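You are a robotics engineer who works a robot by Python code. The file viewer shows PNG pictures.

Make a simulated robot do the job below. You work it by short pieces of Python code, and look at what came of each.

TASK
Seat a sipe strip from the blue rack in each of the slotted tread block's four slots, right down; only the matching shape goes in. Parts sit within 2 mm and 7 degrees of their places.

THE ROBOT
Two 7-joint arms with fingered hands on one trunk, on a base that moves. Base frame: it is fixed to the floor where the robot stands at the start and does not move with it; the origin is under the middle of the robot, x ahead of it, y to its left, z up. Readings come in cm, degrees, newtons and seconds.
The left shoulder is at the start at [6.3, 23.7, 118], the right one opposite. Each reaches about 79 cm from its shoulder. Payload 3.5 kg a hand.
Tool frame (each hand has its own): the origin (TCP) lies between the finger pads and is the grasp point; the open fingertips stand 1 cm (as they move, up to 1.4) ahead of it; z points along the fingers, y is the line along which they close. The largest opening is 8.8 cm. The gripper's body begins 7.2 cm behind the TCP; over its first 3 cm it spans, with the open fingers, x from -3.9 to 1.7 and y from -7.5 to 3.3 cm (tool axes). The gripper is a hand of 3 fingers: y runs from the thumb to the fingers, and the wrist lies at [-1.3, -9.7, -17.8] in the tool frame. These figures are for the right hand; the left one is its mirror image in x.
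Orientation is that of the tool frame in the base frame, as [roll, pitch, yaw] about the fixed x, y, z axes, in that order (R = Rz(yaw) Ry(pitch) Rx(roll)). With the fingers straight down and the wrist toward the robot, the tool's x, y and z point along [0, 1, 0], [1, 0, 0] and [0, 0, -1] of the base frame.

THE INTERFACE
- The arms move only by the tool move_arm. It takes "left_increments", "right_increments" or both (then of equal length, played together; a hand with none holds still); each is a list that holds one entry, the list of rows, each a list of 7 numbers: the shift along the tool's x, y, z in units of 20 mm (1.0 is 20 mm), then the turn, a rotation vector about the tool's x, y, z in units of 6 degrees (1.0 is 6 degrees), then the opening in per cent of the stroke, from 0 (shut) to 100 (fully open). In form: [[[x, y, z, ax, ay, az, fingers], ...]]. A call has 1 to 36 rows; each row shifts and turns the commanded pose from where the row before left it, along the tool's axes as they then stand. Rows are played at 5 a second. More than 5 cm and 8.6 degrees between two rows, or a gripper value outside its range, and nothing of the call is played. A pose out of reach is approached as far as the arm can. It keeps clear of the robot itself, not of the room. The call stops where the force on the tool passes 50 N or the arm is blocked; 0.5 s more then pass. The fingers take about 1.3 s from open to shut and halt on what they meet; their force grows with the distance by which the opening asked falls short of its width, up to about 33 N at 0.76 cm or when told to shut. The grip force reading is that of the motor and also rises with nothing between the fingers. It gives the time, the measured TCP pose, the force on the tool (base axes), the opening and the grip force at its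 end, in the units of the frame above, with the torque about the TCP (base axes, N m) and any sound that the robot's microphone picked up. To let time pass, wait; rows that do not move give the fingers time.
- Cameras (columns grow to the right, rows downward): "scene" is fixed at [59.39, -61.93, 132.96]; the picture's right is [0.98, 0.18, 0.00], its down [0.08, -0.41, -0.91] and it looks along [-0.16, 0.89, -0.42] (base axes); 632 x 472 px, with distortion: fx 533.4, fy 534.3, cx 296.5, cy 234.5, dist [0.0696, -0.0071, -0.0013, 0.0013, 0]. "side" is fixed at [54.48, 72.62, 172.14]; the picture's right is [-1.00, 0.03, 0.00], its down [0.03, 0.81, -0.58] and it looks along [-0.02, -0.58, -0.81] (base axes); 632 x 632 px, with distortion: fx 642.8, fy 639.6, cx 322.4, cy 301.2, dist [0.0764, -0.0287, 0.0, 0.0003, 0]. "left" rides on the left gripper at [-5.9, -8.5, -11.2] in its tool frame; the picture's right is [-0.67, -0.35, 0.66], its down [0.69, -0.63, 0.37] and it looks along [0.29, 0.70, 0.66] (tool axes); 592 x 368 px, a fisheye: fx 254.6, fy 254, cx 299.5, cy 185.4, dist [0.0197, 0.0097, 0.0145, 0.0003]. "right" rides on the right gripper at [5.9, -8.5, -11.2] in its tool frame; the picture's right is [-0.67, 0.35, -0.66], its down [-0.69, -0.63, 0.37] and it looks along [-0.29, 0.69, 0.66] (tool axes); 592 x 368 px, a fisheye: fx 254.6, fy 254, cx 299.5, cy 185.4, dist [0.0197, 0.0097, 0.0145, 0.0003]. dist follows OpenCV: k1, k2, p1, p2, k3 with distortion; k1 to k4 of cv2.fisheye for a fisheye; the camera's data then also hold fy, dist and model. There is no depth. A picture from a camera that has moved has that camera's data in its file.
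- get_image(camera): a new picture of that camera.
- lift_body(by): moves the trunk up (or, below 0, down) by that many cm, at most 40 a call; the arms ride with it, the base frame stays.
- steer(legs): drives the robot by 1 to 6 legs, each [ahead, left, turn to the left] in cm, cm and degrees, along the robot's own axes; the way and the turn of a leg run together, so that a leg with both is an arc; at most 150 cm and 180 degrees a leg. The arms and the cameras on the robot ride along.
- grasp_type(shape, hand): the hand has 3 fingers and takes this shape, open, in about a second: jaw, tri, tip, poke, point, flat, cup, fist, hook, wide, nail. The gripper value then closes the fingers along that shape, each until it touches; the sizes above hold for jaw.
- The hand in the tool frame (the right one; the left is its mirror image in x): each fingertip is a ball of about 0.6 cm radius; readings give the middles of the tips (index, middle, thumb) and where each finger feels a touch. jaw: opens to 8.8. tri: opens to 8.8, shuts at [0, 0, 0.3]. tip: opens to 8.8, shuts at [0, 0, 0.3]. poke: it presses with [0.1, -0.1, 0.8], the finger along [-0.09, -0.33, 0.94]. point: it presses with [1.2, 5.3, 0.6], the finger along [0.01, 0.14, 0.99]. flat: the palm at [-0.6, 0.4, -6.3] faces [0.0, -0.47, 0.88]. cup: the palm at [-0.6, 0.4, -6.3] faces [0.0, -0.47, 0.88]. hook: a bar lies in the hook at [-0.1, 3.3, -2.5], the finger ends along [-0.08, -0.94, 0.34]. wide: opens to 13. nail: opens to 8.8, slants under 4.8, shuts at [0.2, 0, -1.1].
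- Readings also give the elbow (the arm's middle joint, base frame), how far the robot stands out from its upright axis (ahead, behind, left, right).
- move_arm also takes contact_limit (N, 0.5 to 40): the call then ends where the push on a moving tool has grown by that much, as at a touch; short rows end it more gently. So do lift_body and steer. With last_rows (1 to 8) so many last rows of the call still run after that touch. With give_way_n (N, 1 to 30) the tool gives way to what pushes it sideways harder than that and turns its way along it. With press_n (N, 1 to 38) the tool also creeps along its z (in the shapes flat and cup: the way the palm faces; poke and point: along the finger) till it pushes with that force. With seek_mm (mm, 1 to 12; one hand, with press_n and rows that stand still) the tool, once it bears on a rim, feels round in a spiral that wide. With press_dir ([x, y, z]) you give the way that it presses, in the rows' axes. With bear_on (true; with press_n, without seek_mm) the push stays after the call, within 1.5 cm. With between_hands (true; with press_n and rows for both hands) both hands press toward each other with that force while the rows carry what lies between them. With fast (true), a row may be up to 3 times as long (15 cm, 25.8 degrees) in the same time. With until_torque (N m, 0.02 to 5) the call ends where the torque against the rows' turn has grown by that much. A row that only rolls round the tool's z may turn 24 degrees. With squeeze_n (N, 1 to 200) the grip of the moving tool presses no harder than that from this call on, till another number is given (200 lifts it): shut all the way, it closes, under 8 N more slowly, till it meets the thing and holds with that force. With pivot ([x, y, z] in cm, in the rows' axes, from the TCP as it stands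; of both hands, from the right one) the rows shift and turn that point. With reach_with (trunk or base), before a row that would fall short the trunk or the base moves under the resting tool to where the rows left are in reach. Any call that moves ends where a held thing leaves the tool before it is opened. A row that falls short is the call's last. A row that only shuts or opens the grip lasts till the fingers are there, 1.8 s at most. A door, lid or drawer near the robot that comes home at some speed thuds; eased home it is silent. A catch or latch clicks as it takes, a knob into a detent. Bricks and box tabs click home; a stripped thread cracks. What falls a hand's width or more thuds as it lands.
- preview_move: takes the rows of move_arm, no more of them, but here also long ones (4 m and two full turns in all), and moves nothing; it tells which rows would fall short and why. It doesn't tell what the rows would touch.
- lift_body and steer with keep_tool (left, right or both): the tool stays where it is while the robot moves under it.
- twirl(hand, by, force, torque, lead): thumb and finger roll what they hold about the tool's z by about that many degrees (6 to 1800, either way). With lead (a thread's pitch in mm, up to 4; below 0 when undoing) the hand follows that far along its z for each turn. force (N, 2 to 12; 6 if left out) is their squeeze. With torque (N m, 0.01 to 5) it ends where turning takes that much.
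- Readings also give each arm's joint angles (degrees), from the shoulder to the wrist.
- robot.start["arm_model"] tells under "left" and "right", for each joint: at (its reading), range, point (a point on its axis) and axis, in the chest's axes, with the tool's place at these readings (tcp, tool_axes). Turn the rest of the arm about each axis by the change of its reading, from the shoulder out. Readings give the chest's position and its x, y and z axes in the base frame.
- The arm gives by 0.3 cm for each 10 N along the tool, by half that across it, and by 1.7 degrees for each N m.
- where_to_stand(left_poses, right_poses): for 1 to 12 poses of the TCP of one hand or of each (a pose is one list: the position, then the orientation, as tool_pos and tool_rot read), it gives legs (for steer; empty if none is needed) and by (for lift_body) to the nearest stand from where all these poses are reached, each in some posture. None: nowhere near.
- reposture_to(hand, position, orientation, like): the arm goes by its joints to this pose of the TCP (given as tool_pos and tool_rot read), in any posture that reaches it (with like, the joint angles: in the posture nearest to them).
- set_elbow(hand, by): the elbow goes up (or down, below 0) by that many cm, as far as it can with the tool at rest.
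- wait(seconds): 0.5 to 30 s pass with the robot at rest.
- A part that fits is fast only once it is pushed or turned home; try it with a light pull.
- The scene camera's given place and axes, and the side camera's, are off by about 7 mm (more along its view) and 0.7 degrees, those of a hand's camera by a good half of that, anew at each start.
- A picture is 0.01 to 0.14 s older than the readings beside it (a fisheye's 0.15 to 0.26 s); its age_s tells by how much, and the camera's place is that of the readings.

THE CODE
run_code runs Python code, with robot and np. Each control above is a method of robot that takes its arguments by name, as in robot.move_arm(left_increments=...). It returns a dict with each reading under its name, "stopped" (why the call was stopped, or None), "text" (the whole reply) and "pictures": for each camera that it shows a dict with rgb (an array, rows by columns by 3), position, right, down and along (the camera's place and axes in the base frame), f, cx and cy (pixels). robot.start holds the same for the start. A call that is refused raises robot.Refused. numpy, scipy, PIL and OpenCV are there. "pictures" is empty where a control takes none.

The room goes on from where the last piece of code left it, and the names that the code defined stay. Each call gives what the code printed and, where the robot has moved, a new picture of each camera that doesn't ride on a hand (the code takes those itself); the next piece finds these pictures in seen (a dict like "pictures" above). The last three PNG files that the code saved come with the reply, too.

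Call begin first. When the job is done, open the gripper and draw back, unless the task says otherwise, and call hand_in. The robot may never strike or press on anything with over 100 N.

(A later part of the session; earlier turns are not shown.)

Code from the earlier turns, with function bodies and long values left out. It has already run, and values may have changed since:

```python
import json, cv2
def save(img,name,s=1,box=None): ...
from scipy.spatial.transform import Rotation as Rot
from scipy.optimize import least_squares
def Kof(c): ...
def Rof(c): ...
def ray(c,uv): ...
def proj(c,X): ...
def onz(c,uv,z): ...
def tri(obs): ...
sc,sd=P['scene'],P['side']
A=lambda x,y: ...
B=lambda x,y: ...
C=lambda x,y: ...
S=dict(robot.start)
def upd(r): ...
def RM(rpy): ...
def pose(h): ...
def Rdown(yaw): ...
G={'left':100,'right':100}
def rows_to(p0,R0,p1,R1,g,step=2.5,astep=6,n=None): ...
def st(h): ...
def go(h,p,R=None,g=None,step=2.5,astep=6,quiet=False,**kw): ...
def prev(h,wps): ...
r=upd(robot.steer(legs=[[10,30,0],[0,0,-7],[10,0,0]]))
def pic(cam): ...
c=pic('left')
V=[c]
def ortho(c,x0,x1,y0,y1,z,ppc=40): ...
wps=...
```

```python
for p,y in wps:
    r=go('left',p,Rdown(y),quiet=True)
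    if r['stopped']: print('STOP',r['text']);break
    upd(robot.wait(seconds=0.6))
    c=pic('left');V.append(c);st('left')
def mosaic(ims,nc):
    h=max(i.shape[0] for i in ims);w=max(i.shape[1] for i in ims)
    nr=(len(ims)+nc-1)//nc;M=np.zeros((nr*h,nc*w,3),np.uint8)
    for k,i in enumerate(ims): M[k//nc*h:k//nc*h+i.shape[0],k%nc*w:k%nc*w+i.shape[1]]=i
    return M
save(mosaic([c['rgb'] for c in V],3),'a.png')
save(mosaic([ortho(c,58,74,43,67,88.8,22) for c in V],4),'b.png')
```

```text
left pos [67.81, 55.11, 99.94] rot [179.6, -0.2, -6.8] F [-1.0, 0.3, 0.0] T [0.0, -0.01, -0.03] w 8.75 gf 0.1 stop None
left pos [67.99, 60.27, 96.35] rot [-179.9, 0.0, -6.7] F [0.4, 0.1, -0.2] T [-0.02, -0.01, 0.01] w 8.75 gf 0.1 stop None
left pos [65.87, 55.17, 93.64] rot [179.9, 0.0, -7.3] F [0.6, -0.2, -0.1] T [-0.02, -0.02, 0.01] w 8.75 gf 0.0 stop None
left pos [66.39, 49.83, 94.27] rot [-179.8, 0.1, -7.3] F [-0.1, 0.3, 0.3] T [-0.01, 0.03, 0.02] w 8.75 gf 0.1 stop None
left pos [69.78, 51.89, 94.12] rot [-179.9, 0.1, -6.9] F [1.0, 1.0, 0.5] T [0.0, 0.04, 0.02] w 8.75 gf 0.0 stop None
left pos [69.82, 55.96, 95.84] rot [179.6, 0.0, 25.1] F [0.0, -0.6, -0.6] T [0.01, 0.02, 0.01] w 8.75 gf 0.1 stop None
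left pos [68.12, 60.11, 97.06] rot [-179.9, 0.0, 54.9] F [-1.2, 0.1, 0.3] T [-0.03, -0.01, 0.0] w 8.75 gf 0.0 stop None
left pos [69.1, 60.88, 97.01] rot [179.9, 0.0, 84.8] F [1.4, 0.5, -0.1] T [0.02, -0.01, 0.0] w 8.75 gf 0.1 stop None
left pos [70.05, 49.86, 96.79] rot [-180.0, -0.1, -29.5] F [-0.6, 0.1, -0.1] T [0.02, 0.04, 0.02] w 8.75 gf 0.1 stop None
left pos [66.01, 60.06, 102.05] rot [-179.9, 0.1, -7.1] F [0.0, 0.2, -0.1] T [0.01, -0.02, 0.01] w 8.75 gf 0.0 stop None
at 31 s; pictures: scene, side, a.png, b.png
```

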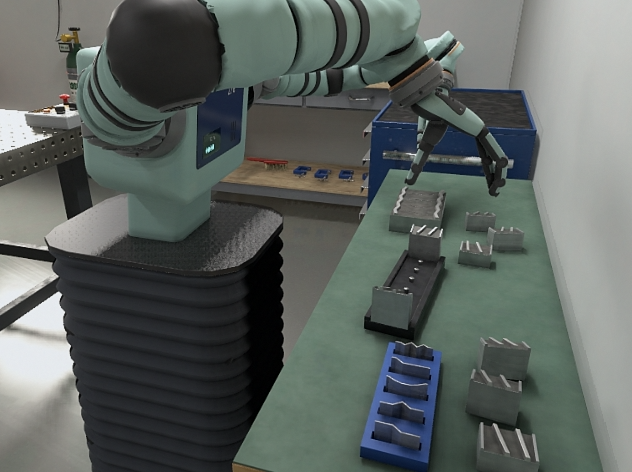

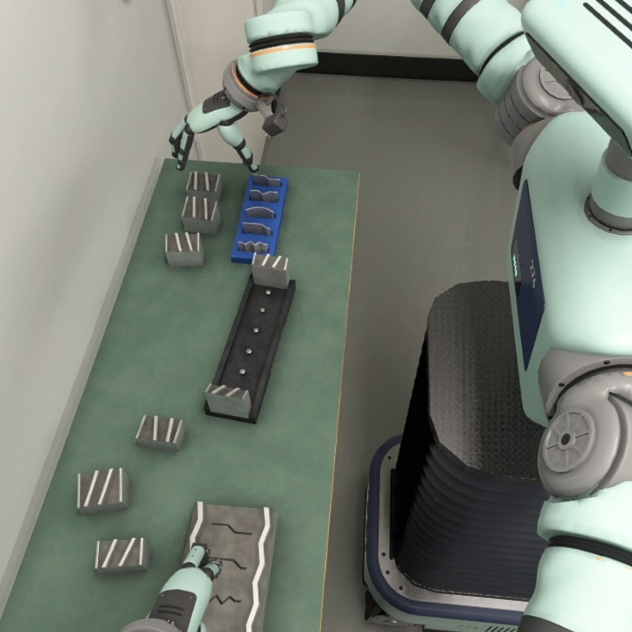

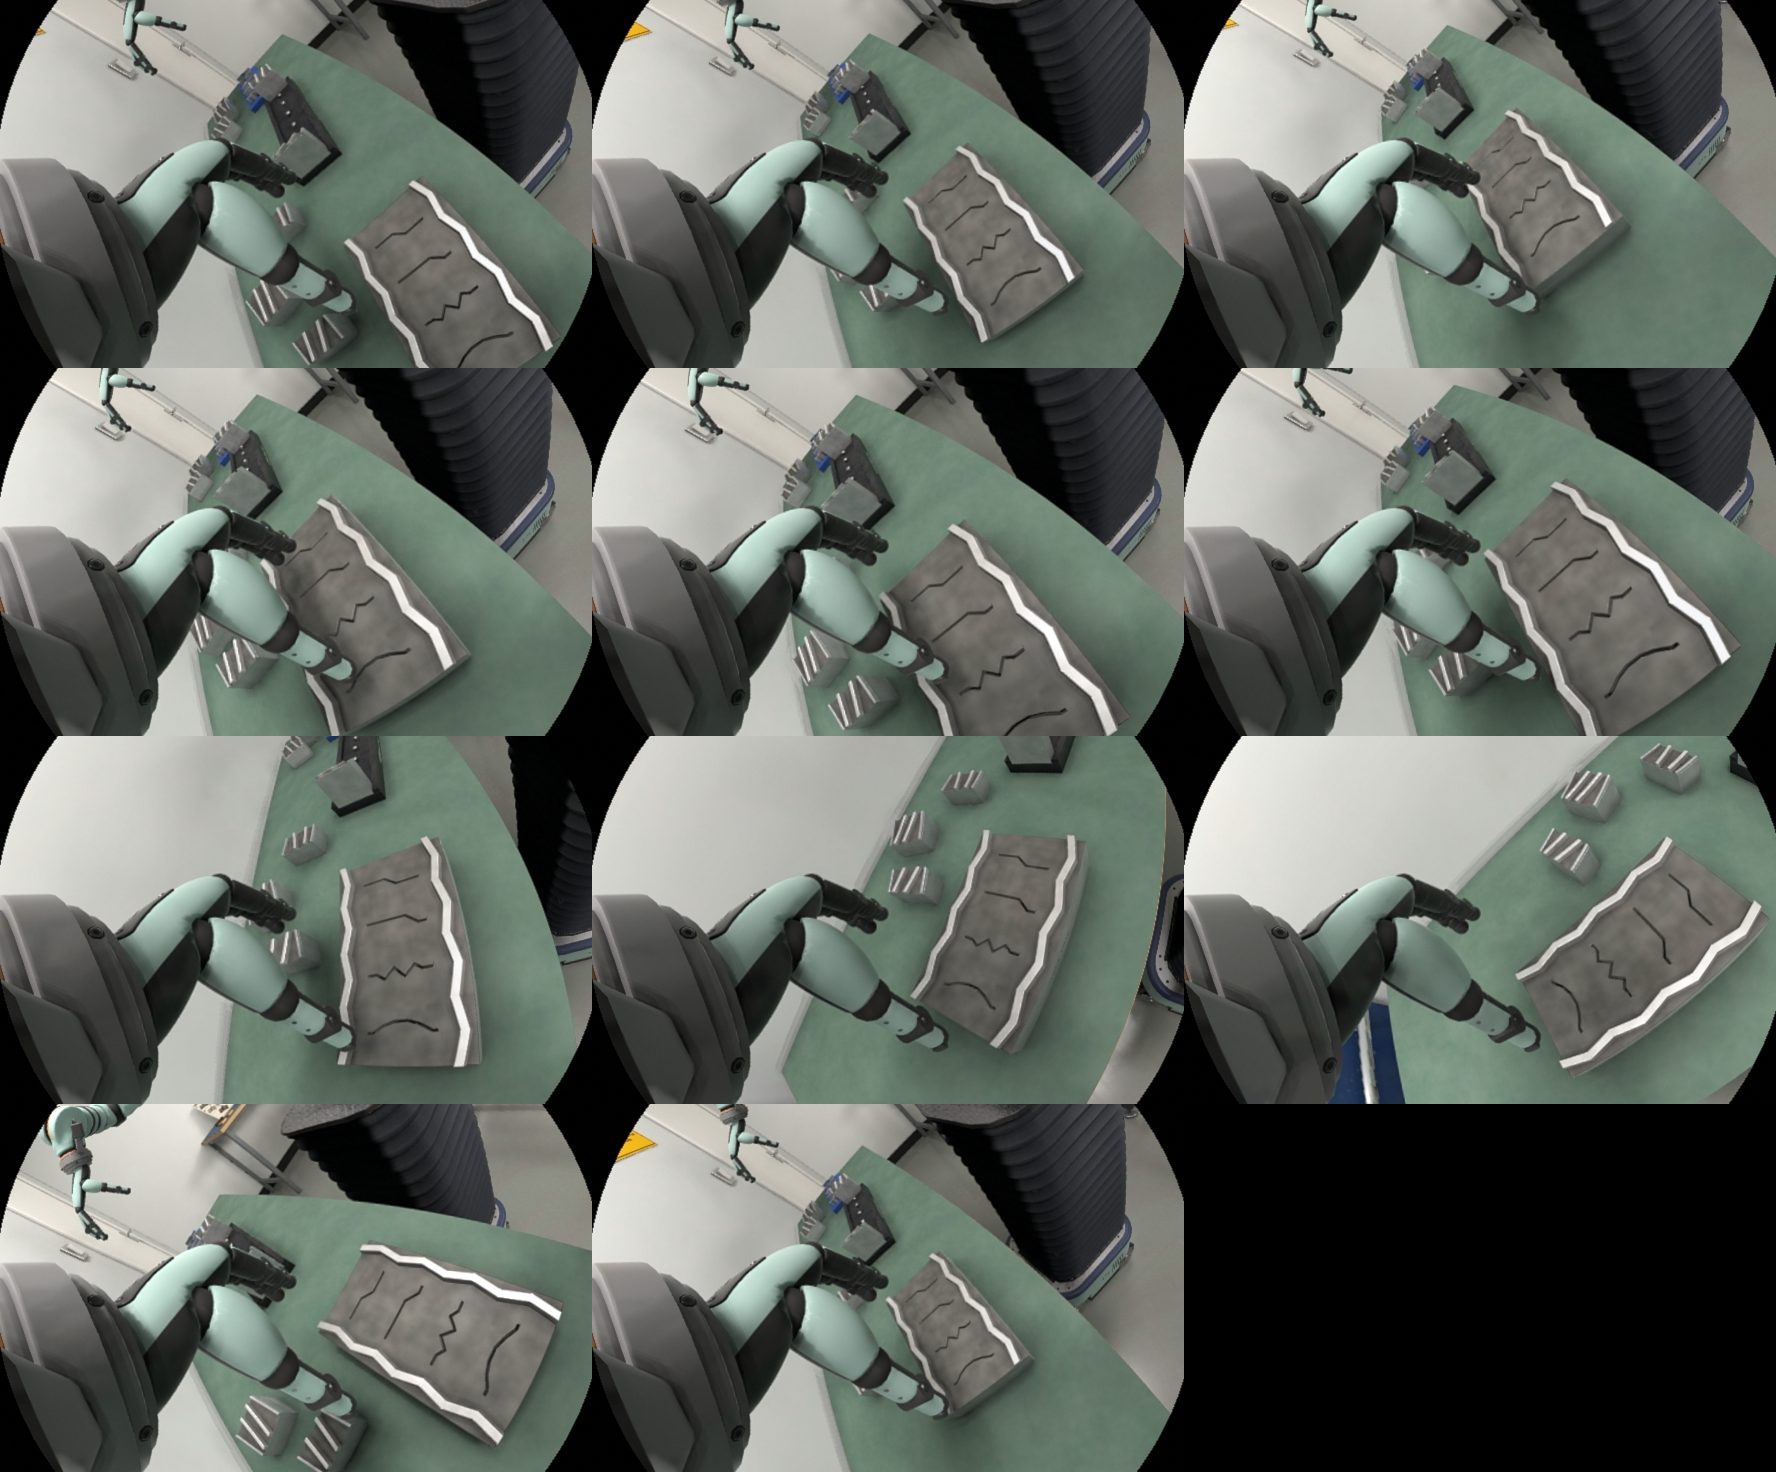

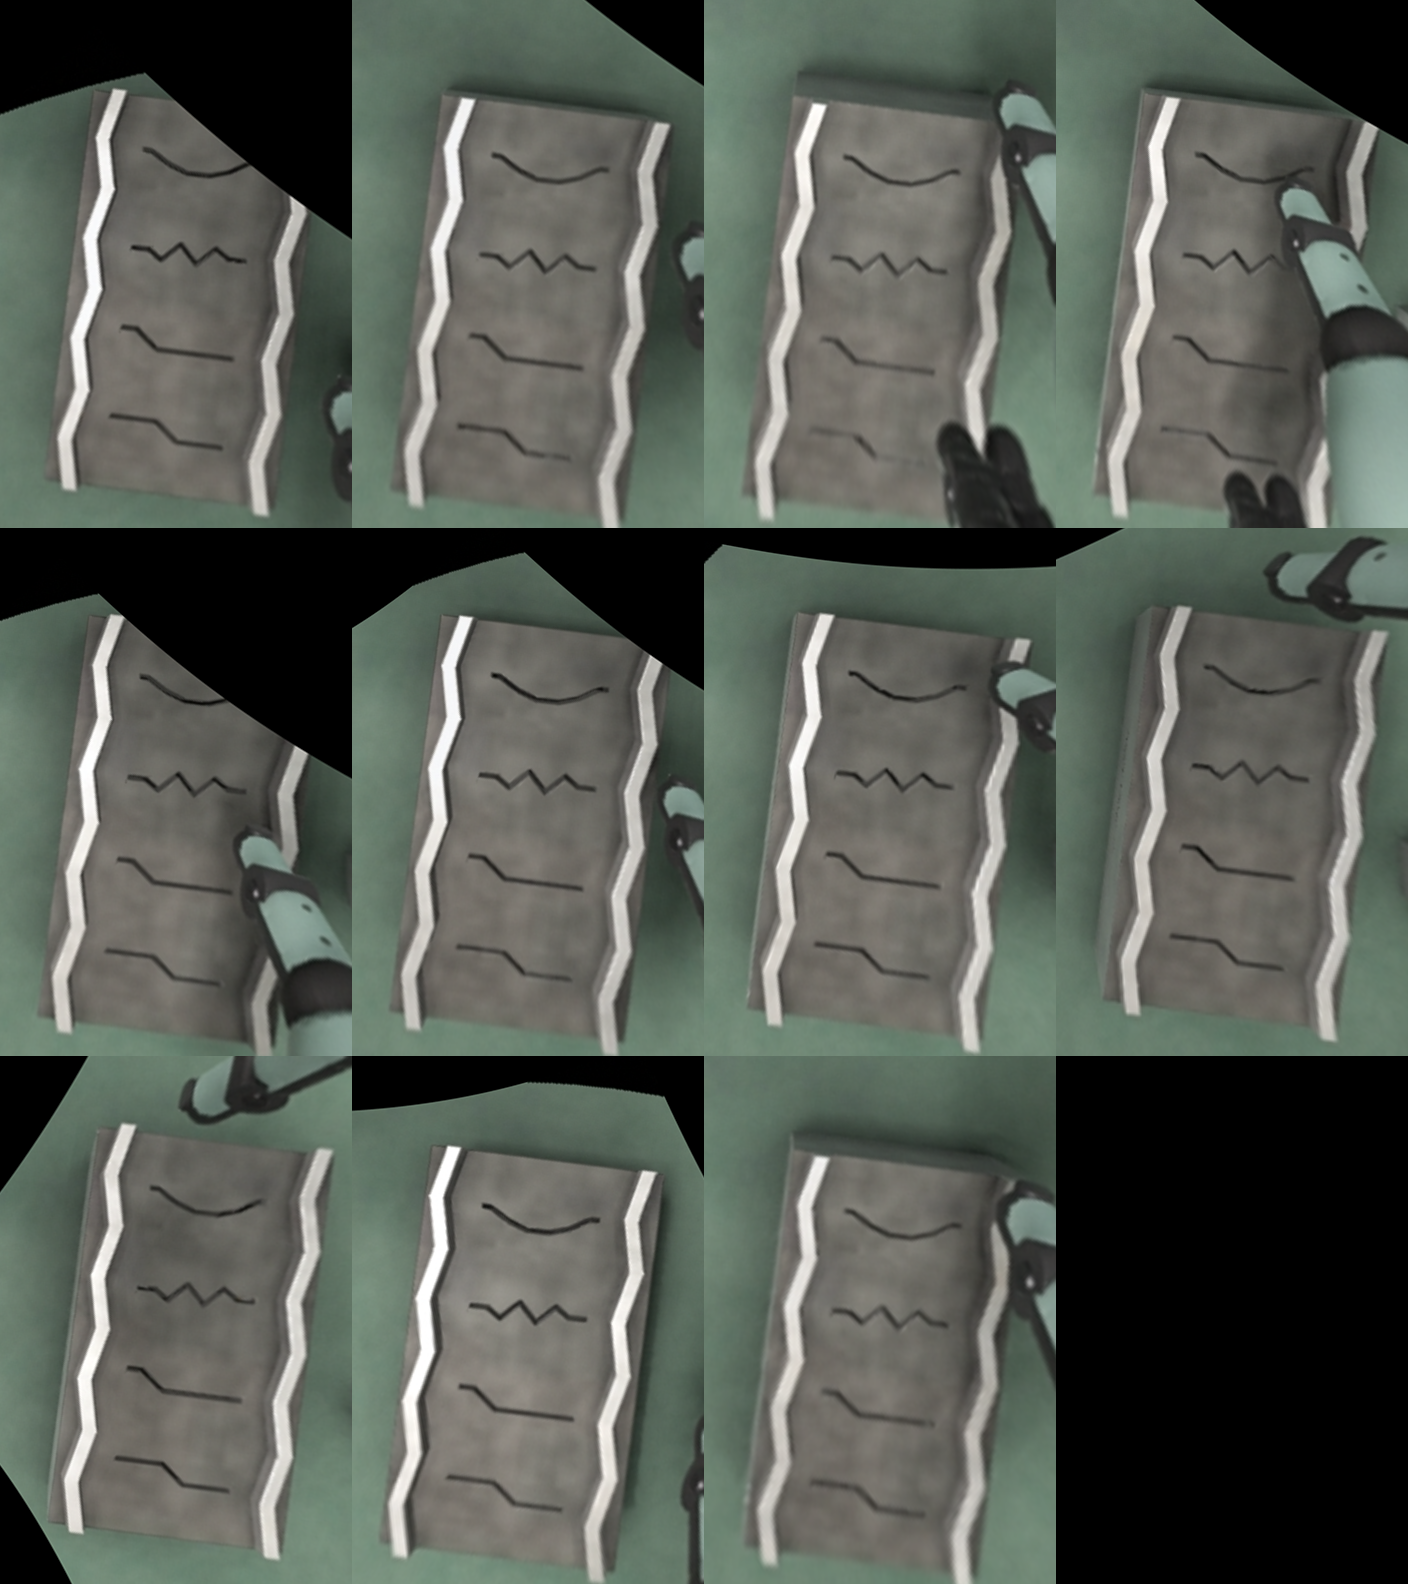

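```python
def grid(img,x0,y1,ppc,step=1,col=(255,255,0)):
    im=img.copy();h,w=im.shape[:2]
    x=np.ceil(x0/step)*step
    while (x-x0)*ppc<w:
        px=int(round((x-x0)*ppc));cv2.line(im,(px,0),(px,8),col,1);cv2.putText(im,'%g'%x,(px+2,20),0,0.4,col,1);x+=step
    y=np.floor(y1/step)*step
    while (y1-y)*ppc<h:
        py=int(round((y1-y)*ppc));cv2.line(im,(0,py),(8,py),col,1);cv2.putText(im,'%g'%y,(10,py+4),0,0.4,col,1);y-=step
    return im
save(np.hstack([grid(ortho(V[i],58,74,43,65,88.8,50),58,65,50) for i in (9,5)]),'a.png')
for c in V:
    R=c['left_R'];p=c['left_p']
    print(R.T@(c['position']-p),np.round(Rot.from_matrix(R.T@Rof(c)).as_rotvec(degrees=True),2))
```

```text
[ -5.7   -8.53 -11.21] [ -41.76  -46.82 -130.79]
[ -5.61  -8.46 -11.25] [ -41.51  -46.86 -130.82]
[ -5.67  -8.49 -11.11] [ -41.58  -46.93 -130.63]
[ -5.69  -8.37 -11.3 ] [ -41.48  -46.77 -130.81]
[ -5.86  -8.54 -11.36] [ -41.66  -47.03 -130.74]
[ -5.75  -8.56 -11.03] [ -41.67  -47.08 -130.79]
[ -5.73  -8.6  -11.17] [ -41.51  -46.9  -130.82]
[ -5.8   -8.43 -11.06] [ -41.58  -46.69 -130.89]
[ -5.93  -8.38 -11.13] [ -41.51  -46.8  -130.93]
[ -5.9   -8.53 -11.39] [ -41.58  -46.82 -130.78]
[ -5.83  -8.57 -11.29] [ -41.4   -47.   -130.64]
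at 31 s; pictures: a.png
```

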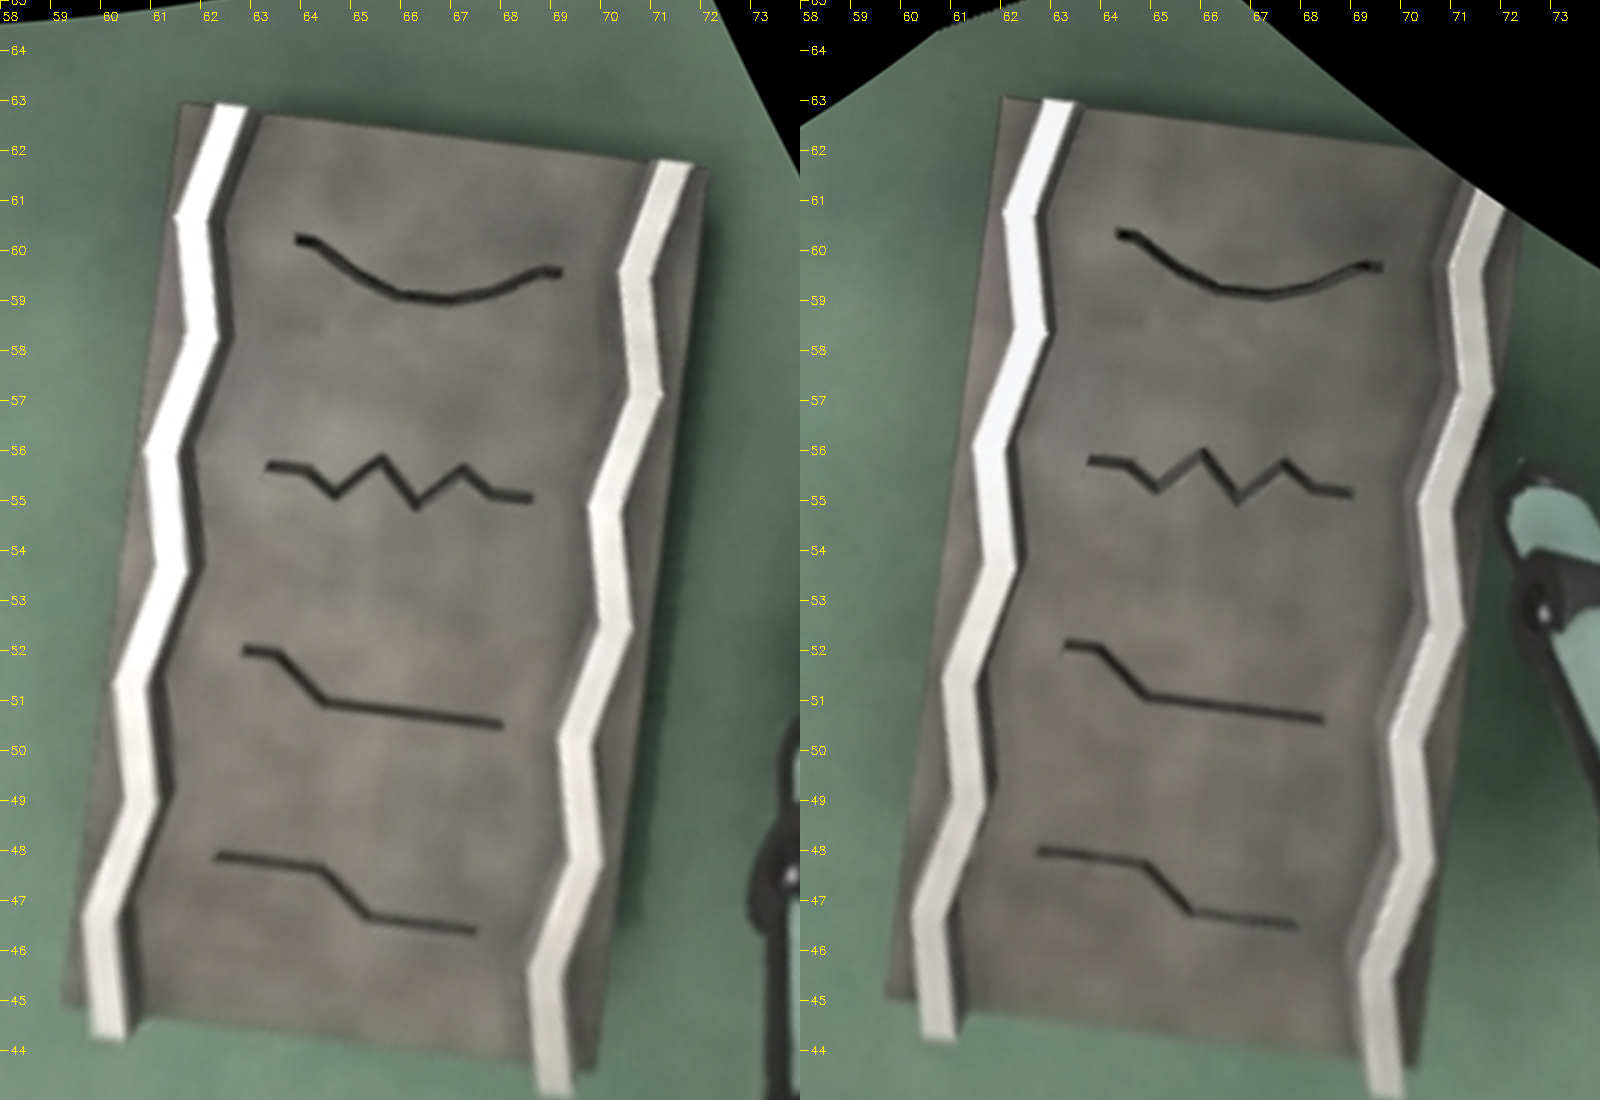

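```python
from scipy.ndimage import map_coordinates
def px2w(pts): return np.array([[58+x/50,65-y/50] for x,y in pts])
slots_w={'step':px2w([(215,856),(322,870),(368,917),(477,932)]),
'off':px2w([(243,650),(278,654),(324,702),(502,725)]),
'zig':px2w([(266,465),(306,470),(335,496),(382,458),(416,505),(463,468),(492,494),(533,499)]),
'arc':px2w([(295,239),(316,242),(355,274),(398,296),(447,302),(495,292),(541,271),(563,273)])}
ribs_px=[[(110,1040),(100,918),(142,803),(130,686),(173,572),(161,453),(203,337),(191,218),(232,105)],[(556,1097),(545,973),(586,860),(575,742),(617,628),(605,509),(647,393),(635,273),(677,161)]]
c9=V[9]
def rez(c,xy,z0,z1): 
    X=np.c_[xy,np.full(len(xy),z0)];d=X-c['position'];return (c['position']+d*((z1-c['position'][2])/d[:,2])[:,None])[:,:2]
ribs_w=[rez(c9,px2w(r),88.8,89.4) for r in ribs_px]
def Rz2(a): a=np.radians(a);return np.array([[np.cos(a),-np.sin(a)],[np.sin(a),np.cos(a)]])
ctr=np.mean([ (s[0]+s[-1])/2 for k,s in slots_w.items() if k!='arc'],0)
for k,s in slots_w.items(): print(k,((s-ctr)@Rz2(-7.4)).round(2).tolist())
for r in ribs_w: print(((r-ctr)@Rz2(-7.4)).round(2).tolist())
def gray(c):
    if 'g' not in c: c['g']=c['rgb'].astype(float).mean(2)
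    return c['g']
def samp(c,X,img=None):
    uv=proj(c,X.reshape(-1,3));g=gray(c) if img is None else img
    return map_coordinates(g,[uv[:,1],uv[:,0]],order=1,cval=np.nan).reshape(X.shape[:-1])
# mask of the open hand (left cam)
hm=np.zeros((368,592),np.uint8)
cv2.fillPoly(hm,[np.array([(0,150),(150,150),(200,130),(240,135),(300,170),(302,190),(285,203),(262,203),(295,245),(335,268),(362,295),(360,320),(330,320),(250,285),(190,260),(165,368),(0,368)])],1)
yy,xx=np.mgrid[:368,:592];hm[np.hypot(xx-299.5,yy-185.4)>290]=1;hm[-3:]=1;hm[:3]=1
def ok(c,X,mask):
    uv=np.round(proj(c,X)).astype(int)
    m=(uv[:,0]>=0)&(uv[:,0]<mask.shape[1])&(uv[:,1]>=0)&(uv[:,1]<mask.shape[0])
    m[m]=mask[uv[m,1],uv[m,0]]==0
    return m.all()
def measure(c,poly,z,kind,W,mask,ds=0.2,margin=0.2):
    out=[]
    t=np.arange(-W,W+1e-6,0.02)
    for i in range(len(poly)-1):
        a,b=poly[i],poly[i+1];L=np.linalg.norm(b-a);e=(b-a)/L;n=np.array([-e[1],e[0]])
        if L<2*margin: continue
        for s in np.linspace(margin,L-margin,max(1,int((L-2*margin)/ds)+1)):
            X=np.c_[a+e*s+t[:,None]*n,np.full(len(t),z)]
            if not ok(c,X[[0,len(t)//2,-1]],mask): continue
            v=np.mean([samp(c,X+np.r_[e*q,0]) for q in (-.06,0,.06)],0)
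            if np.isnan(v).any(): continue
            if kind=='dark': v=np.median(v)-v; 
            else: v=v-np.percentile(v,20)
            j=np.argmax(v);pk=v[j]
            if pk<(18 if kind=='dark' else 35): continue
            th=pk*(0.5 if kind=='dark' else 0.6);l=j;r_=j
            while l>0 and v[l]>th: l-=1
            while r_<len(t)-1 and v[r_]>th: r_+=1
            if v[l]>th or v[r_]>th: continue
            tl=np.interp(th,[v[l],v[l+1]],[t[l],t[l+1]]);tr=np.interp(th,[v[r_],v[r_-1]],[t[r_],t[r_-1]])
            Xc=np.r_[a+e*s+(tl+tr)/2*n,z]
            out.append((i,proj(c,Xc),tr-tl,pk))
    return out
```

```text
step [[-2.69, -3.74], [-0.54, -3.74], [0.5, -4.56], [2.7, -4.57]]
off [[-2.67, 0.42], [-1.96, 0.43], [-0.93, -0.41], [2.66, -0.4]]
zig [[-2.69, 4.14], [-1.88, 4.15], [-1.24, 3.71], [-0.41, 4.58], [0.39, 3.74], [1.23, 4.59], [1.87, 4.15], [2.69, 4.16]]
arc [[-2.7, 8.7], [-2.27, 8.7], [-1.42, 8.16], [-0.51, 7.84], [0.48, 7.84], [1.41, 8.17], [2.26, 8.7], [2.71, 8.72]]
[[-4.09, -7.13], [-4.59, -4.81], [-4.07, -2.5], [-4.59, -0.28], [-4.05, 2.02], [-4.58, 4.27], [-4.06, 6.61], [-4.59, 8.87], [-4.08, 11.14]]
[[4.62, -7.12], [4.1, -4.76], [4.61, -2.49], [4.1, -0.25], [4.62, 2.05], [4.1, 4.31], [4.61, 6.64], [4.08, 8.92], [4.61, 11.17]]
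at 31 s; pictures: none, as the robot has not moved
```

```python
names=['step','off','zig','arc']
def shapes(q):
    A,Lh=q[0],q[1]
    return {'step':np.array([[-Lh,A],[-q[2],A],[q[2],-A],[Lh,-A]]),
    'off':np.array([[-Lh,A],[q[3],A],[q[4],-A],[Lh,-A]]),
    'zig':np.array([[-Lh,0],[-q[5],0],[-q[6],-q[8]],[-q[7],q[8]],[q[7],-q[8]],[q[6],q[8]],[q[5],0],[Lh,0]]),
    'arc':np.array([[-Lh,q[12]],[-q[9],q[12]],[-q[10],q[13]],[-q[11],q[14]],[q[11],q[14]],[q[10],q[13]],[q[9],q[12]],[Lh,q[12]]])}
q0=np.array([.42,2.69,.52,-1.95,-.93,1.87,1.24,.41,.43,2.26,1.42,.5,.42,-.13,-.45])
# b: x,y,yaw,z,h,pitch,riba,ribb,ribL
cb=ctr+Rz2(-7.4)@[0,2.07]
b0=np.array([cb[0],cb[1],-7.4,88.8,.6,4.14,4.35,.26,9.13])
def model(b,q):
    sh=shapes(q);out=[]
    for i,k in enumerate(names):
        out.append(((sh[k]+[0,(i-1.5)*b[5]])@Rz2(b[2]).T+b[:2],b[3],'dark'))
    for s in (-1,1):
        P_=np.array([[s*b[6]+b[7]*(1 if j%2==0 else -1),b[8]*(j/4-1)] for j in range(9)])
        out.append((P_@Rz2(b[2]).T+b[:2],b[3]+b[4],'bright'))
    return out
def camadj(c,m,d=None):
    R=Rof(c);p=c['position']+R@m[:3];R=R@Rot.from_rotvec(np.radians(m[3:])).as_matrix()
    if d is not None: p=p+d[:3];R=Rot.from_rotvec(np.radians(d[3:])).as_matrix()@R
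    e=dict(c);e['position']=p;e['right'],e['down'],e['along']=R.T
    return e
def meas_all(c,mdl,W,mask):
    obs=[]
    for j,(poly,z,kind) in enumerate(mdl):
        for i,uv,w,pk in measure(c,poly,z,kind,W+(0.35 if kind=='bright' else 0),mask): obs.append((j,i,uv[0],uv[1],w,pk))
    return np.array(obs)
def resid(c,mdl,o):
    d=ray(c,o[:,2:4]);res=np.zeros(len(o))
    for j,(poly,z,kind) in enumerate(mdl):
        m=o[:,0]==j
        if not m.any(): continue
        t=(z-c['position'][2])/d[m,2];X=c['position'][:2]+d[m,:2]*t[:,None]
        i=o[m,1].astype(int);e=poly[i+1]-poly[i];e/=np.linalg.norm(e,axis=1)[:,None];n=np.c_[-e[:,1],e[:,0]]
        k=np.sqrt(1+((d[m,:2]*n).sum(1)/d[m,2])**2)
        res[m]=((X-poly[i])*n).sum(1)/k/t*254
    return res
nV=len(V)
x=np.r_[b0,q0,np.zeros(6),np.zeros(6*nV)]
for it,W in enumerate([0.7,0.45,0.35]):
    mdl=model(x[:9],x[9:24])
    O=[meas_all(camadj(c,x[24:30],x[30+6*i:36+6*i]),mdl,W,hm) for i,c in enumerate(V)]
    def f(x):
        mdl=model(x[:9],x[9:24])
        r=[resid(camadj(c,x[24:30],x[30+6*i:36+6*i]),mdl,O[i])/0.4 for i,c in enumerate(V)]
        r.append((x[30:].reshape(-1,6)/[.1,.1,.1,.15,.15,.15]).ravel());r.append(x[24:30]/[.4,.4,.4,.5,.5,.5]);r.append((x[9:24]-q0)/.1)
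        return np.concatenate(r)
    s=least_squares(f,x,loss='soft_l1',max_nfev=15);x=s.x
    print(it,[len(o) for o in O],np.median(abs(s.fun))*.4)
np.set_printoptions(precision=3)
print(x[:9]);print(x[9:24]);print(x[24:30]);print(x[30:].reshape(-1,6))
print([np.median(o[o[:,0]<4,4]).round(3) for o in O])
```

```text
0 [200, 235, 176, 144, 174, 231, 199, 71, 65, 249, 209] 0.07398600947481751
1 [220, 240, 178, 143, 170, 227, 228, 245, 244, 247, 208] 0.044509263973447066
2 [219, 238, 173, 142, 172, 233, 228, 244, 245, 246, 194] 0.043651269771915135
[65.868 53.995 -7.109 89.294  0.606  4.019  4.212  0.25   8.829]
[ 0.403  2.69   0.51  -1.919 -0.893  1.815  1.201  0.394  0.396  2.217  1.386  0.499  0.398 -0.115 -0.409]
[ 0.243  0.069 -0.312 -0.268  0.3   -0.216]
[[-0.141  0.02   0.272 -0.048  0.069 -0.085]
 [-0.019  0.108 -0.005  0.031 -0.003  0.031]
 [-0.008  0.047 -0.006  0.029  0.047  0.012]
 [ 0.08   0.072 -0.068 -0.028  0.052 -0.009]
 [ 0.058  0.006 -0.125 -0.003  0.042 -0.033]
 [-0.065 -0.123  0.085  0.043 -0.045  0.042]
 [ 0.043 -0.041  0.007 -0.015 -0.049 -0.053]
 [ 0.045 -0.052  0.053 -0.019 -0.05  -0.085]
 [-0.06   0.022 -0.006  0.034  0.112  0.048]
 [ 0.04  -0.025 -0.017 -0.011 -0.071  0.066]
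 [-0.017 -0.037 -0.05  -0.011  0.002  0.077]]
[np.float64(0.21), np.float64(0.212), np.float64(0.21), np.float64(0.198), np.float64(0.201), np.float64(0.203), np.float64(0.202), np.float64(0.204), np.float64(0.204), np.float64(0.209), np.float64(0.217)]
at 31 s; pictures: none, as the robot has not moved
```

```python
bB,qB,mL=x[:9].copy(),x[9:24].copy(),x[24:30].copy()
T=[]
for i,c in enumerate(V):
    e=camadj(c,mL,x[30+6*i:36+6*i]);R=c['left_R'];p=c['left_p']
    T.append(np.r_[R.T@(e['position']-p),Rot.from_matrix(R.T@Rof(e)).as_rotvec(degrees=True)])
T=np.array(T);print(T);print(T[1:].mean(0),T[1:].std(0))
for k in range(3):
    r=upd(robot.wait(seconds=0.5));c=pic('left');print(r['left_tool_pos'],r['left_tool_rot'],S['left_tool_pos'],c['position'],r['left_joint angles'],r['left_wrist_force'])
r=upd(robot.move_arm(left_increments=[[[0,0,0,0,0,0,100]]]));print(r['text'])
c=pic('left');print(c['position'])
```

```text
[[  -6.048   -8.877  -11.503  -41.376  -46.615 -131.128]
 [  -5.848   -8.912  -11.267  -41.217  -46.505 -131.257]
 [  -5.884   -8.877  -11.12   -41.231  -46.609 -131.075]
 [  -5.826   -8.791  -11.259  -41.148  -46.521 -131.218]
 [  -6.004   -8.895  -11.256  -41.306  -46.752 -131.134]
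 [  -6.002   -8.778  -11.131  -41.418  -46.684 -131.222]
 [  -5.912   -8.892  -11.199  -41.244  -46.624 -131.141]
 [  -6.025   -8.71   -11.131  -41.274  -46.447 -131.194]
 [  -6.114   -8.784  -11.15   -41.217  -46.334 -131.392]
 [  -6.056   -8.874  -11.395  -41.385  -46.434 -131.205]
 [  -6.046   -8.874  -11.266  -41.15   -46.683 -131.106]]
[  -5.972   -8.839  -11.217  -41.259  -46.559 -131.194] [0.092 0.064 0.083 0.085 0.126 0.085]
[66.01, 60.05, 102.05] [-179.9, 0.1, -7.2] [66.01, 60.05, 102.05] [ 61.3   69.25 113.37] [34.0, 78.1, -12.0, 94.8, 153.7, -112.4, -30.8] [0.2, 0.1, 0.0]
[66.02, 60.05, 102.05] [-179.9, 0.1, -7.2] [66.02, 60.05, 102.05] [ 61.31  69.25 113.37] [34.0, 78.1, -12.0, 94.8, 153.7, -112.4, -30.8] [0.0, 0.5, 0.2]
[66.02, 60.05, 102.05] [-179.9, 0.1, -7.2] [66.02, 60.05, 102.05] [ 61.31  69.25 113.37] [34.0, 78.1, -12.0, 94.8, 153.7, -112.4, -30.8] [1.5, 0.0, -0.8]
clock: 32.7
left_tool_pos: [66.02, 60.05, 102.04]
left_tool_rot: [-179.9, 0.1, -7.2]
left_wrist_force: [0.6, 0.8, -0.1]
left_mean force: [-0.7, -0.39, 0.03]
left_ft_torque: [0.02, 0.02, 0.01]
left_grip_width: 8.75
left_grasp_force: 0.1
left_shape: jaw
left_fingertips: [[-0.51, 4.92, 0.29], [0.9, 5.04, 0.33], [0.01, -4.98, 0.12]]
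left_joint angles: [34.0, 78.1, -12.0, 94.8, 153.7, -112.4, -30.8]
left_elbow: [41.61, 78.34, 113.04]
right_tool_pos: [66.81, 5.12, 110.94]
right_tool_rot: [-179.7, 0.0, 83.4]
right_wrist_force: [-0.4, 0.1, -0.1]
right_mean force: [0.06, 0.15, -0.15]
right_ft_torque: [-0.01, -0.03, -0.02]
right_grip_width: 8.76
right_grasp_force: 0.0
right_shape: jaw
right_fingertips: [[0.53, 4.94, 0.19], [-0.86, 5.05, 0.33], [0.01, -5.02, 0.11]]
right_joint angles: [103.2, 73.8, -76.8, 119.8, -132.2, 90.4, -133.9]
right_elbow: [40.36, -18.86, 128.62]
left joints allow a turn about the tool's z of: [10.0, -150.0]
trunk travel left (down, up): [-25.0, 20.5]
robot x, y, heading: [19.21, 28.35, -6.9]
stands out: [55.7, 26.5, 58.7, 51.0]
chest position: [20.55, 28.33, 117.3]
chest axes: [[0.9867, -0.1149, -0.1149], [0.1156, 0.9933, -0.0007], [0.1143, -0.0126, 0.9934]]
[ 61.31  69.25 113.37]
at 33 s; pictures: scene, side
```

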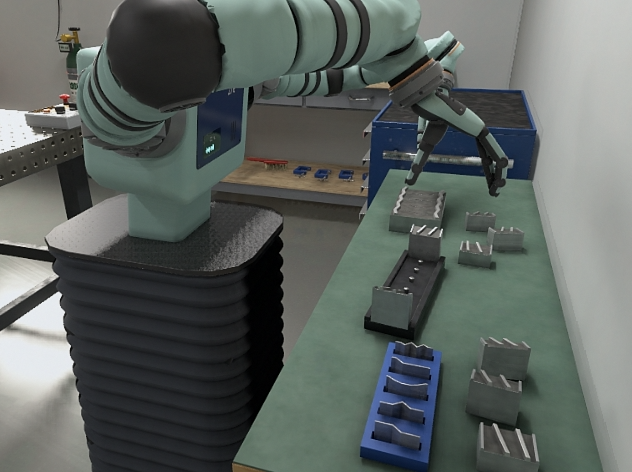

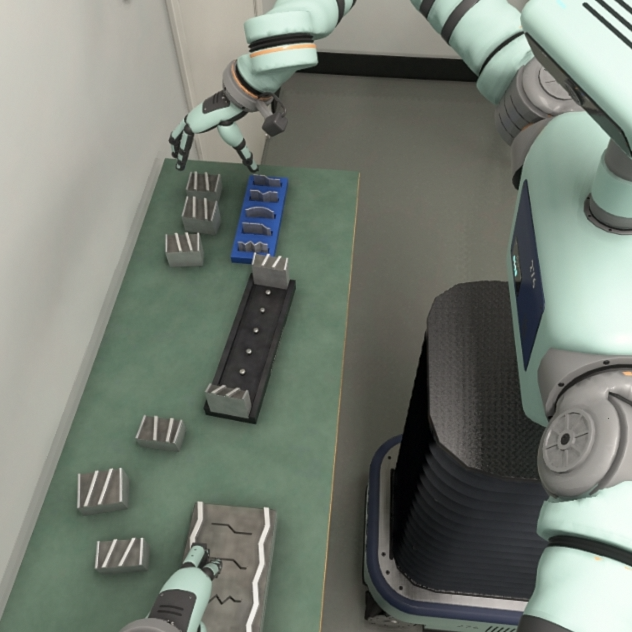

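```python
wp2=[([69,54,98],Rdown(-7)@RM([0,25,0])),([67,54,98],Rdown(-7)@RM([0,-25,0])),([68,54,99],Rdown(-7)@RM([20,0,0])),([69,54,98],Rdown(-7)@RM([-22,0,0])),([69,54,98],Rdown(15)@RM([0,-25,0])),([69,54,99],Rdown(15)@RM([0,25,0])),([68,53,99],Rdown(-7))]
prev('left',wp2)
```

```text
every row is in reach
left fingertips at the last pose, as now bent (base frame): [[66.9, 48.3, 98.8], [68.2, 48.0, 98.7], [68.6, 58.1, 98.9]]
at 33 s; pictures: scene, side
```

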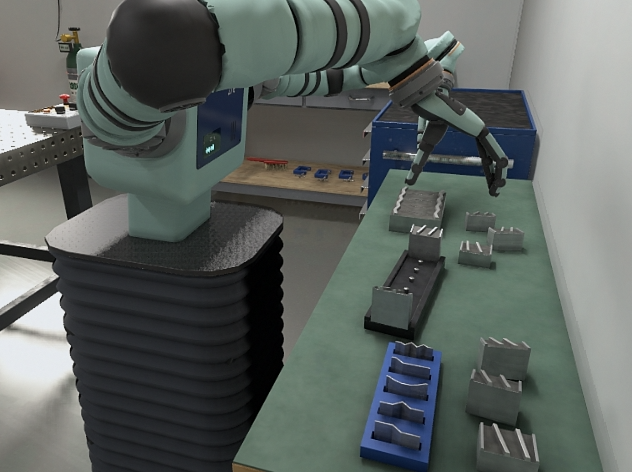

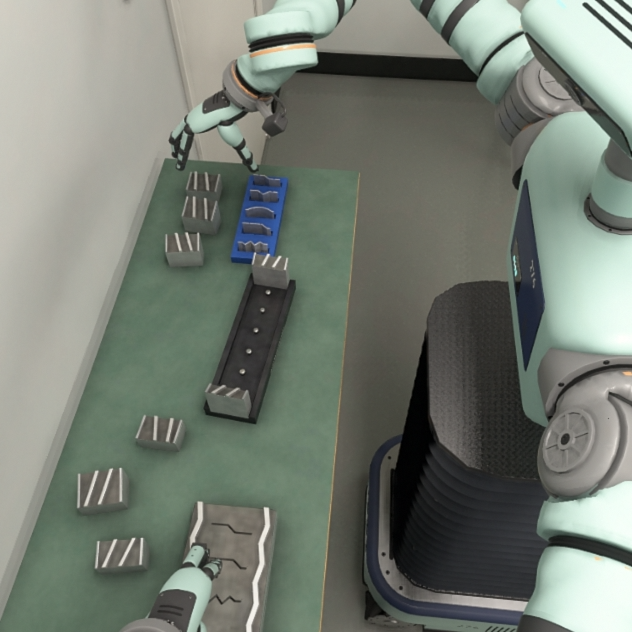

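```python
for p,R in wp2:
    r=go('left',p,R,quiet=True)
    if r['stopped']: print('STOP',r['text']);break
    upd(robot.wait(seconds=0.8))
    c=pic('left');V.append(c);st('left')
VV=V[1:];nV=len(VV)
def setcam(c,p,R):
    e=dict(c);e['position']=np.array(p,float);e['right'],e['down'],e['along']=R.T;return e
def locate(c,mdl,mask,Ws=(0.5,0.35,0.3),sig=(.3,.5),verbose=False):
    d=np.zeros(6);z6=np.zeros(6)
    for W in Ws:
        o=meas_all(camadj(c,z6,d),mdl,W,mask)
        s=least_squares(lambda d:np.r_[resid(camadj(c,z6,d),mdl,o)/0.2,d[:3]/sig[0],d[3:]/sig[1]],d,loss='soft_l1');d=s.x
    if verbose: print('loc n',len(o),'med',np.median(abs(s.fun[:-6]))*.2,'d',d)
    return camadj(c,z6,d)
mdl=model(bB,qB)
E=[locate(camadj(c,mL),mdl,hm,verbose=True) for c in VV]
O=[meas_all(e,mdl,0.3,hm) for e in E]
# joint fit: true tool pose per view, mount, nominal mount, block
Mn=np.array([np.r_[c['left_R'].T@(c['position']-c['left_p']),Rot.from_matrix(c['left_R'].T@Rof(c)).as_rotvec(degrees=True)] for c in VV]).mean(0);print('nominal',Mn)
M0=T[1:].mean(0)
def camtool(c,M,d,h='left'):
    R=Rot.from_rotvec(np.radians(d[3:])).as_matrix()@c[h+'_R'];p=c[h+'_p']+d[:3]
    return setcam(c,p+R@M[:3],R@Rot.from_rotvec(np.radians(M[3:])).as_matrix())
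x=np.r_[bB,qB,M0,np.zeros(6*nV)]
def f(x):
    mdl=model(x[:9],x[9:24]);r=[]
    for i,c in enumerate(VV):
        d=x[30+6*i:36+6*i]
        r.append(resid(camtool(c,x[24:30],d),mdl,O[i])/0.25)
        e=camtool(c,Mn,d)
        r.append((e['position']-c['position'])/.08);r.append(Rot.from_matrix(Rof(e)@Rof(c).T).as_rotvec(degrees=True)/.1)
    r.append((x[30:].reshape(-1,6)/[.08,.08,.08,.1,.1,.1]).ravel());r.append((x[9:24]-qB)/.1)
    return np.concatenate(r)
s=least_squares(f,x,loss='soft_l1',max_nfev=25);x=s.x
print(np.median(abs(s.fun))*.25);print(x[:9]);print(x[9:24]);print(x[24:30]);print(x[30:].reshape(-1,6))
```

```text
left pos [68.87, 54.2, 98.12] rot [-179.9, -24.7, -7.2] F [0.5, 0.1, 0.6] T [-0.02, 0.02, 0.01] w 8.75 gf 0.1 stop None
left pos [67.14, 53.98, 97.91] rot [180.0, 24.8, -7.1] F [-0.4, -0.4, -0.5] T [0.02, 0.02, 0.0] w 8.75 gf 0.0 stop None
left pos [67.87, 53.98, 99.03] rot [-160.0, -0.1, -6.6] F [0.0, -0.1, -0.3] T [0.01, -0.03, 0.01] w 8.75 gf 0.0 stop None
left pos [69.04, 53.89, 97.98] rot [157.9, 0.0, -6.9] F [0.2, 0.4, -0.3] T [0.03, 0.03, -0.01] w 8.75 gf 0.2 stop None
left pos [68.88, 53.99, 98.1] rot [179.9, 25.0, 14.5] F [-1.0, -0.4, 0.5] T [0.04, -0.01, 0.03] w 8.75 gf 0.1 stop None
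left pos [69.04, 54.18, 99.01] rot [-179.8, -25.0, 15.2] F [0.2, -0.4, -1.2] T [-0.03, 0.01, 0.0] w 8.75 gf 0.1 stop None
left pos [68.08, 52.85, 99.0] rot [-179.7, -0.2, -7.1] F [-0.8, -0.1, -0.4] T [0.0, -0.04, -0.01] w 8.75 gf 0.0 stop None
loc n 235 med 0.03287116006075058 d [-0.048  0.123 -0.022 -0.014 -0.079  0.031]
loc n 160 med 0.04660957705814415 d [ 0.006  0.056 -0.005  0.006  0.09   0.011]
loc n 139 med 0.042948433743612895 d [ 0.095  0.08  -0.068 -0.054  0.104 -0.02 ]
loc n 177 med 0.04462180217757933 d [ 0.087 -0.001 -0.113  0.025  0.146 -0.041]
loc n 234 med 0.04680602627118417 d [-0.096 -0.128  0.084  0.056 -0.151  0.046]
loc n 227 med 0.0410744091739064 d [ 0.036 -0.038  0.002 -0.024 -0.075 -0.058]
loc n 241 med 0.040741262878157464 d [ 0.043 -0.052  0.05  -0.022 -0.061 -0.089]
loc n 244 med 0.041123086763337695 d [-0.047  0.007  0.002  0.071  0.155  0.059]
loc n 245 med 0.05006472067137985 d [ 0.016 -0.022 -0.012 -0.018 -0.141  0.07 ]
loc n 181 med 0.04482234158111722 d [-0.052  0.005 -0.112 -0.143 -0.089  0.074]
loc n 241 med 0.04477168352422126 d [-0.06  -0.046 -0.184 -0.01   0.007  0.01 ]
loc n 168 med 0.03483927785824194 d [ 0.12  -0.136 -0.036 -0.166 -0.233  0.098]
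loc n 232 med 0.039570365228371235 d [-0.05  -0.139 -0.081 -0.101 -0.055  0.018]
loc n 219 med 0.04602478877840733 d [-0.14   0.046 -0.008  0.057 -0.078  0.084]
loc n 208 med 0.038638347059771 d [ 0.101  0.046 -0.123 -0.032 -0.079 -0.041]
loc n 244 med 0.0550541745746852 d [-0.118 -0.178 -0.023  0.145 -0.028 -0.031]
loc n 241 med 0.03620037901595034 d [ 0.079  0.024 -0.038 -0.089 -0.081 -0.032]
nominal [  -5.75    -8.503  -11.2    -41.543  -46.882 -130.807]
0.04480433684144684
[65.797 54.044 -7.288 89.781  0.6    4.012  4.207  0.251  8.814]
[ 0.402  2.69   0.509 -1.917 -0.892  1.809  1.203  0.395  0.396  2.208  1.387  0.492  0.398 -0.112 -0.408]
[  -5.977   -8.867  -11.643  -41.197  -46.59  -131.035]
[[ 0.084  0.088  0.059  0.038 -0.     0.017]
 [ 0.05   0.018 -0.06  -0.035 -0.019 -0.121]
 [ 0.083 -0.035  0.055  0.034  0.016 -0.047]
 [-0.091  0.049  0.09  -0.093  0.031 -0.044]
 [-0.071 -0.066 -0.028 -0.098 -0.02   0.078]
 [-0.001  0.079  0.02  -0.02  -0.007 -0.06 ]
 [ 0.045 -0.054 -0.067  0.072  0.026 -0.008]
 [-0.047 -0.07  -0.068 -0.021  0.121  0.138]
 [-0.083  0.076  0.202  0.014 -0.05   0.045]
 [-0.136  0.033  0.067 -0.044  0.044 -0.125]
 [ 0.008  0.003 -0.119  0.006  0.023  0.067]
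 [ 0.071 -0.054  0.06   0.005 -0.053  0.115]
 [ 0.029 -0.086 -0.013  0.055  0.033  0.054]
 [-0.028  0.005 -0.07   0.024 -0.001 -0.02 ]
 [ 0.096  0.076 -0.087 -0.03  -0.031 -0.005]
 [ 0.042 -0.133 -0.036 -0.007  0.079 -0.006]
 [ 0.05   0.021 -0.084 -0.065 -0.076 -0.028]]
at 51 s; pictures: scene, side
```

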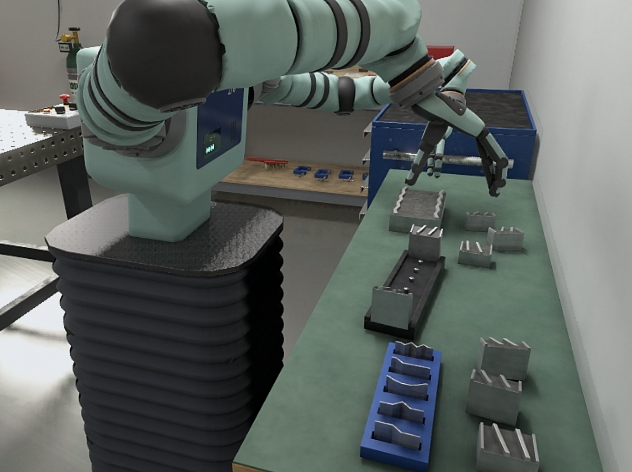

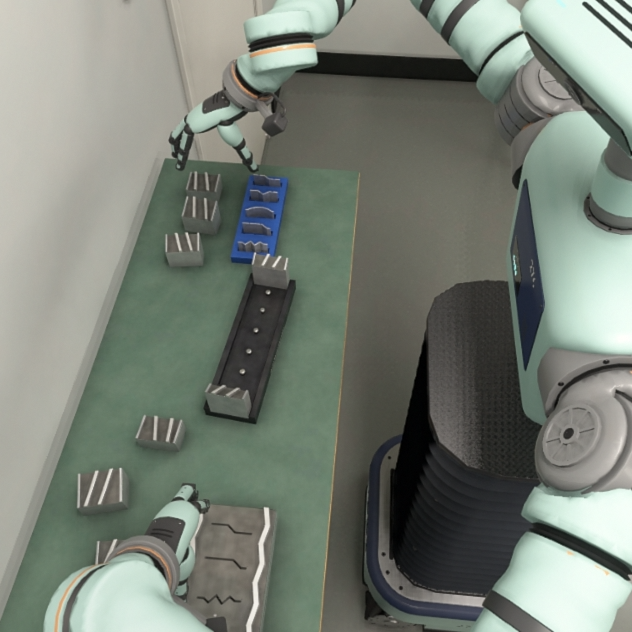

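```python
bB,qB,ML=x[:9].copy(),x[9:24].copy(),x[24:30].copy()
MnL=Mn.copy()
def cal(c):
    # fuse the tool reading and the camera reading, apply calibrated mount
    Rn=Rot.from_rotvec(np.radians(MnL[3:])).as_matrix()
    R2=Rof(c)@Rn.T;R1=c['left_R'];R=Rot.from_matrix([R1,R2]).mean().as_matrix()
    p=(c['left_p']+c['position']-R@MnL[:3])/2
    e=setcam(c,p+R@ML[:3],R@Rot.from_rotvec(np.radians(ML[3:])).as_matrix());e['tp']=p;e['tR']=R
    return e
RML=Rot.from_rotvec(np.radians(ML[3:])).as_matrix()
def toolcam(c): return setcam(c,ML[:3],RML)
def tool_of(e):
    R=Rof(e)@RML.T;return e['position']-R@ML[:3],R
def crop(c,box,s,lines=(),circ=()):
    im=cv2.resize(np.ascontiguousarray(c['rgb'][box[1]:box[3],box[0]:box[2]]),None,fx=s,fy=s,interpolation=cv2.INTER_CUBIC)
    tf=lambda X:((proj(c,X)-box[:2]+0.5)*s-0.5)
    for X,col in lines: cv2.polylines(im,[np.round(tf(np.array(X))*16).astype(np.int32)],False,col,1,cv2.LINE_AA,4)
    for X,r,col in circ:
        X=np.array(X,float);u=tf(X);cv2.circle(im,(int(u[0]),int(u[1])),int(r/np.linalg.norm(X-c['position'])*256*s),col,1,cv2.LINE_AA)
    return im
def grip(h,g,n=1,**kw):
    G[h]=g;r=upd(robot.move_arm(**{h+'_increments':[[[0,0,0,0,0,0,g]]*n]},**kw));return r
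ims=[]
for g in (100,30,15,0):
    grip('left',g,**({'squeeze_n':8} if g==0 else {}));upd(robot.wait(seconds=0.5));c=pic('left');print(g,S['left_grip_width'],S['left_fingertips'],S['left_grasp_force'])
    ims.append(crop(toolcam(c),(220,130,400,330),4,circ=[(t,0.6,(255,255,0)) for t in S['left_fingertips']]))
save(mosaic(ims,2),'a.png')
grip('left',25)
```

```text
100 8.75 [[-0.51, 4.92, 0.29], [0.9, 5.04, 0.33], [0.01, -4.98, 0.12]] 0.1
30 2.67 [[-0.51, 1.86, 0.33], [0.9, 1.96, 0.41], [0.01, -1.84, 0.25]] 0.0
15 1.29 [[-0.48, 1.29, 0.31], [0.86, 1.24, 0.23], [-0.03, -1.24, 0.2]] 0.1
0 0.0 [[-0.5, 0.27, 0.35], [0.92, 0.09, 0.49], [0.07, -0.46, 0.23]] 7.9
at 60 s; pictures: scene, side, a.png
```

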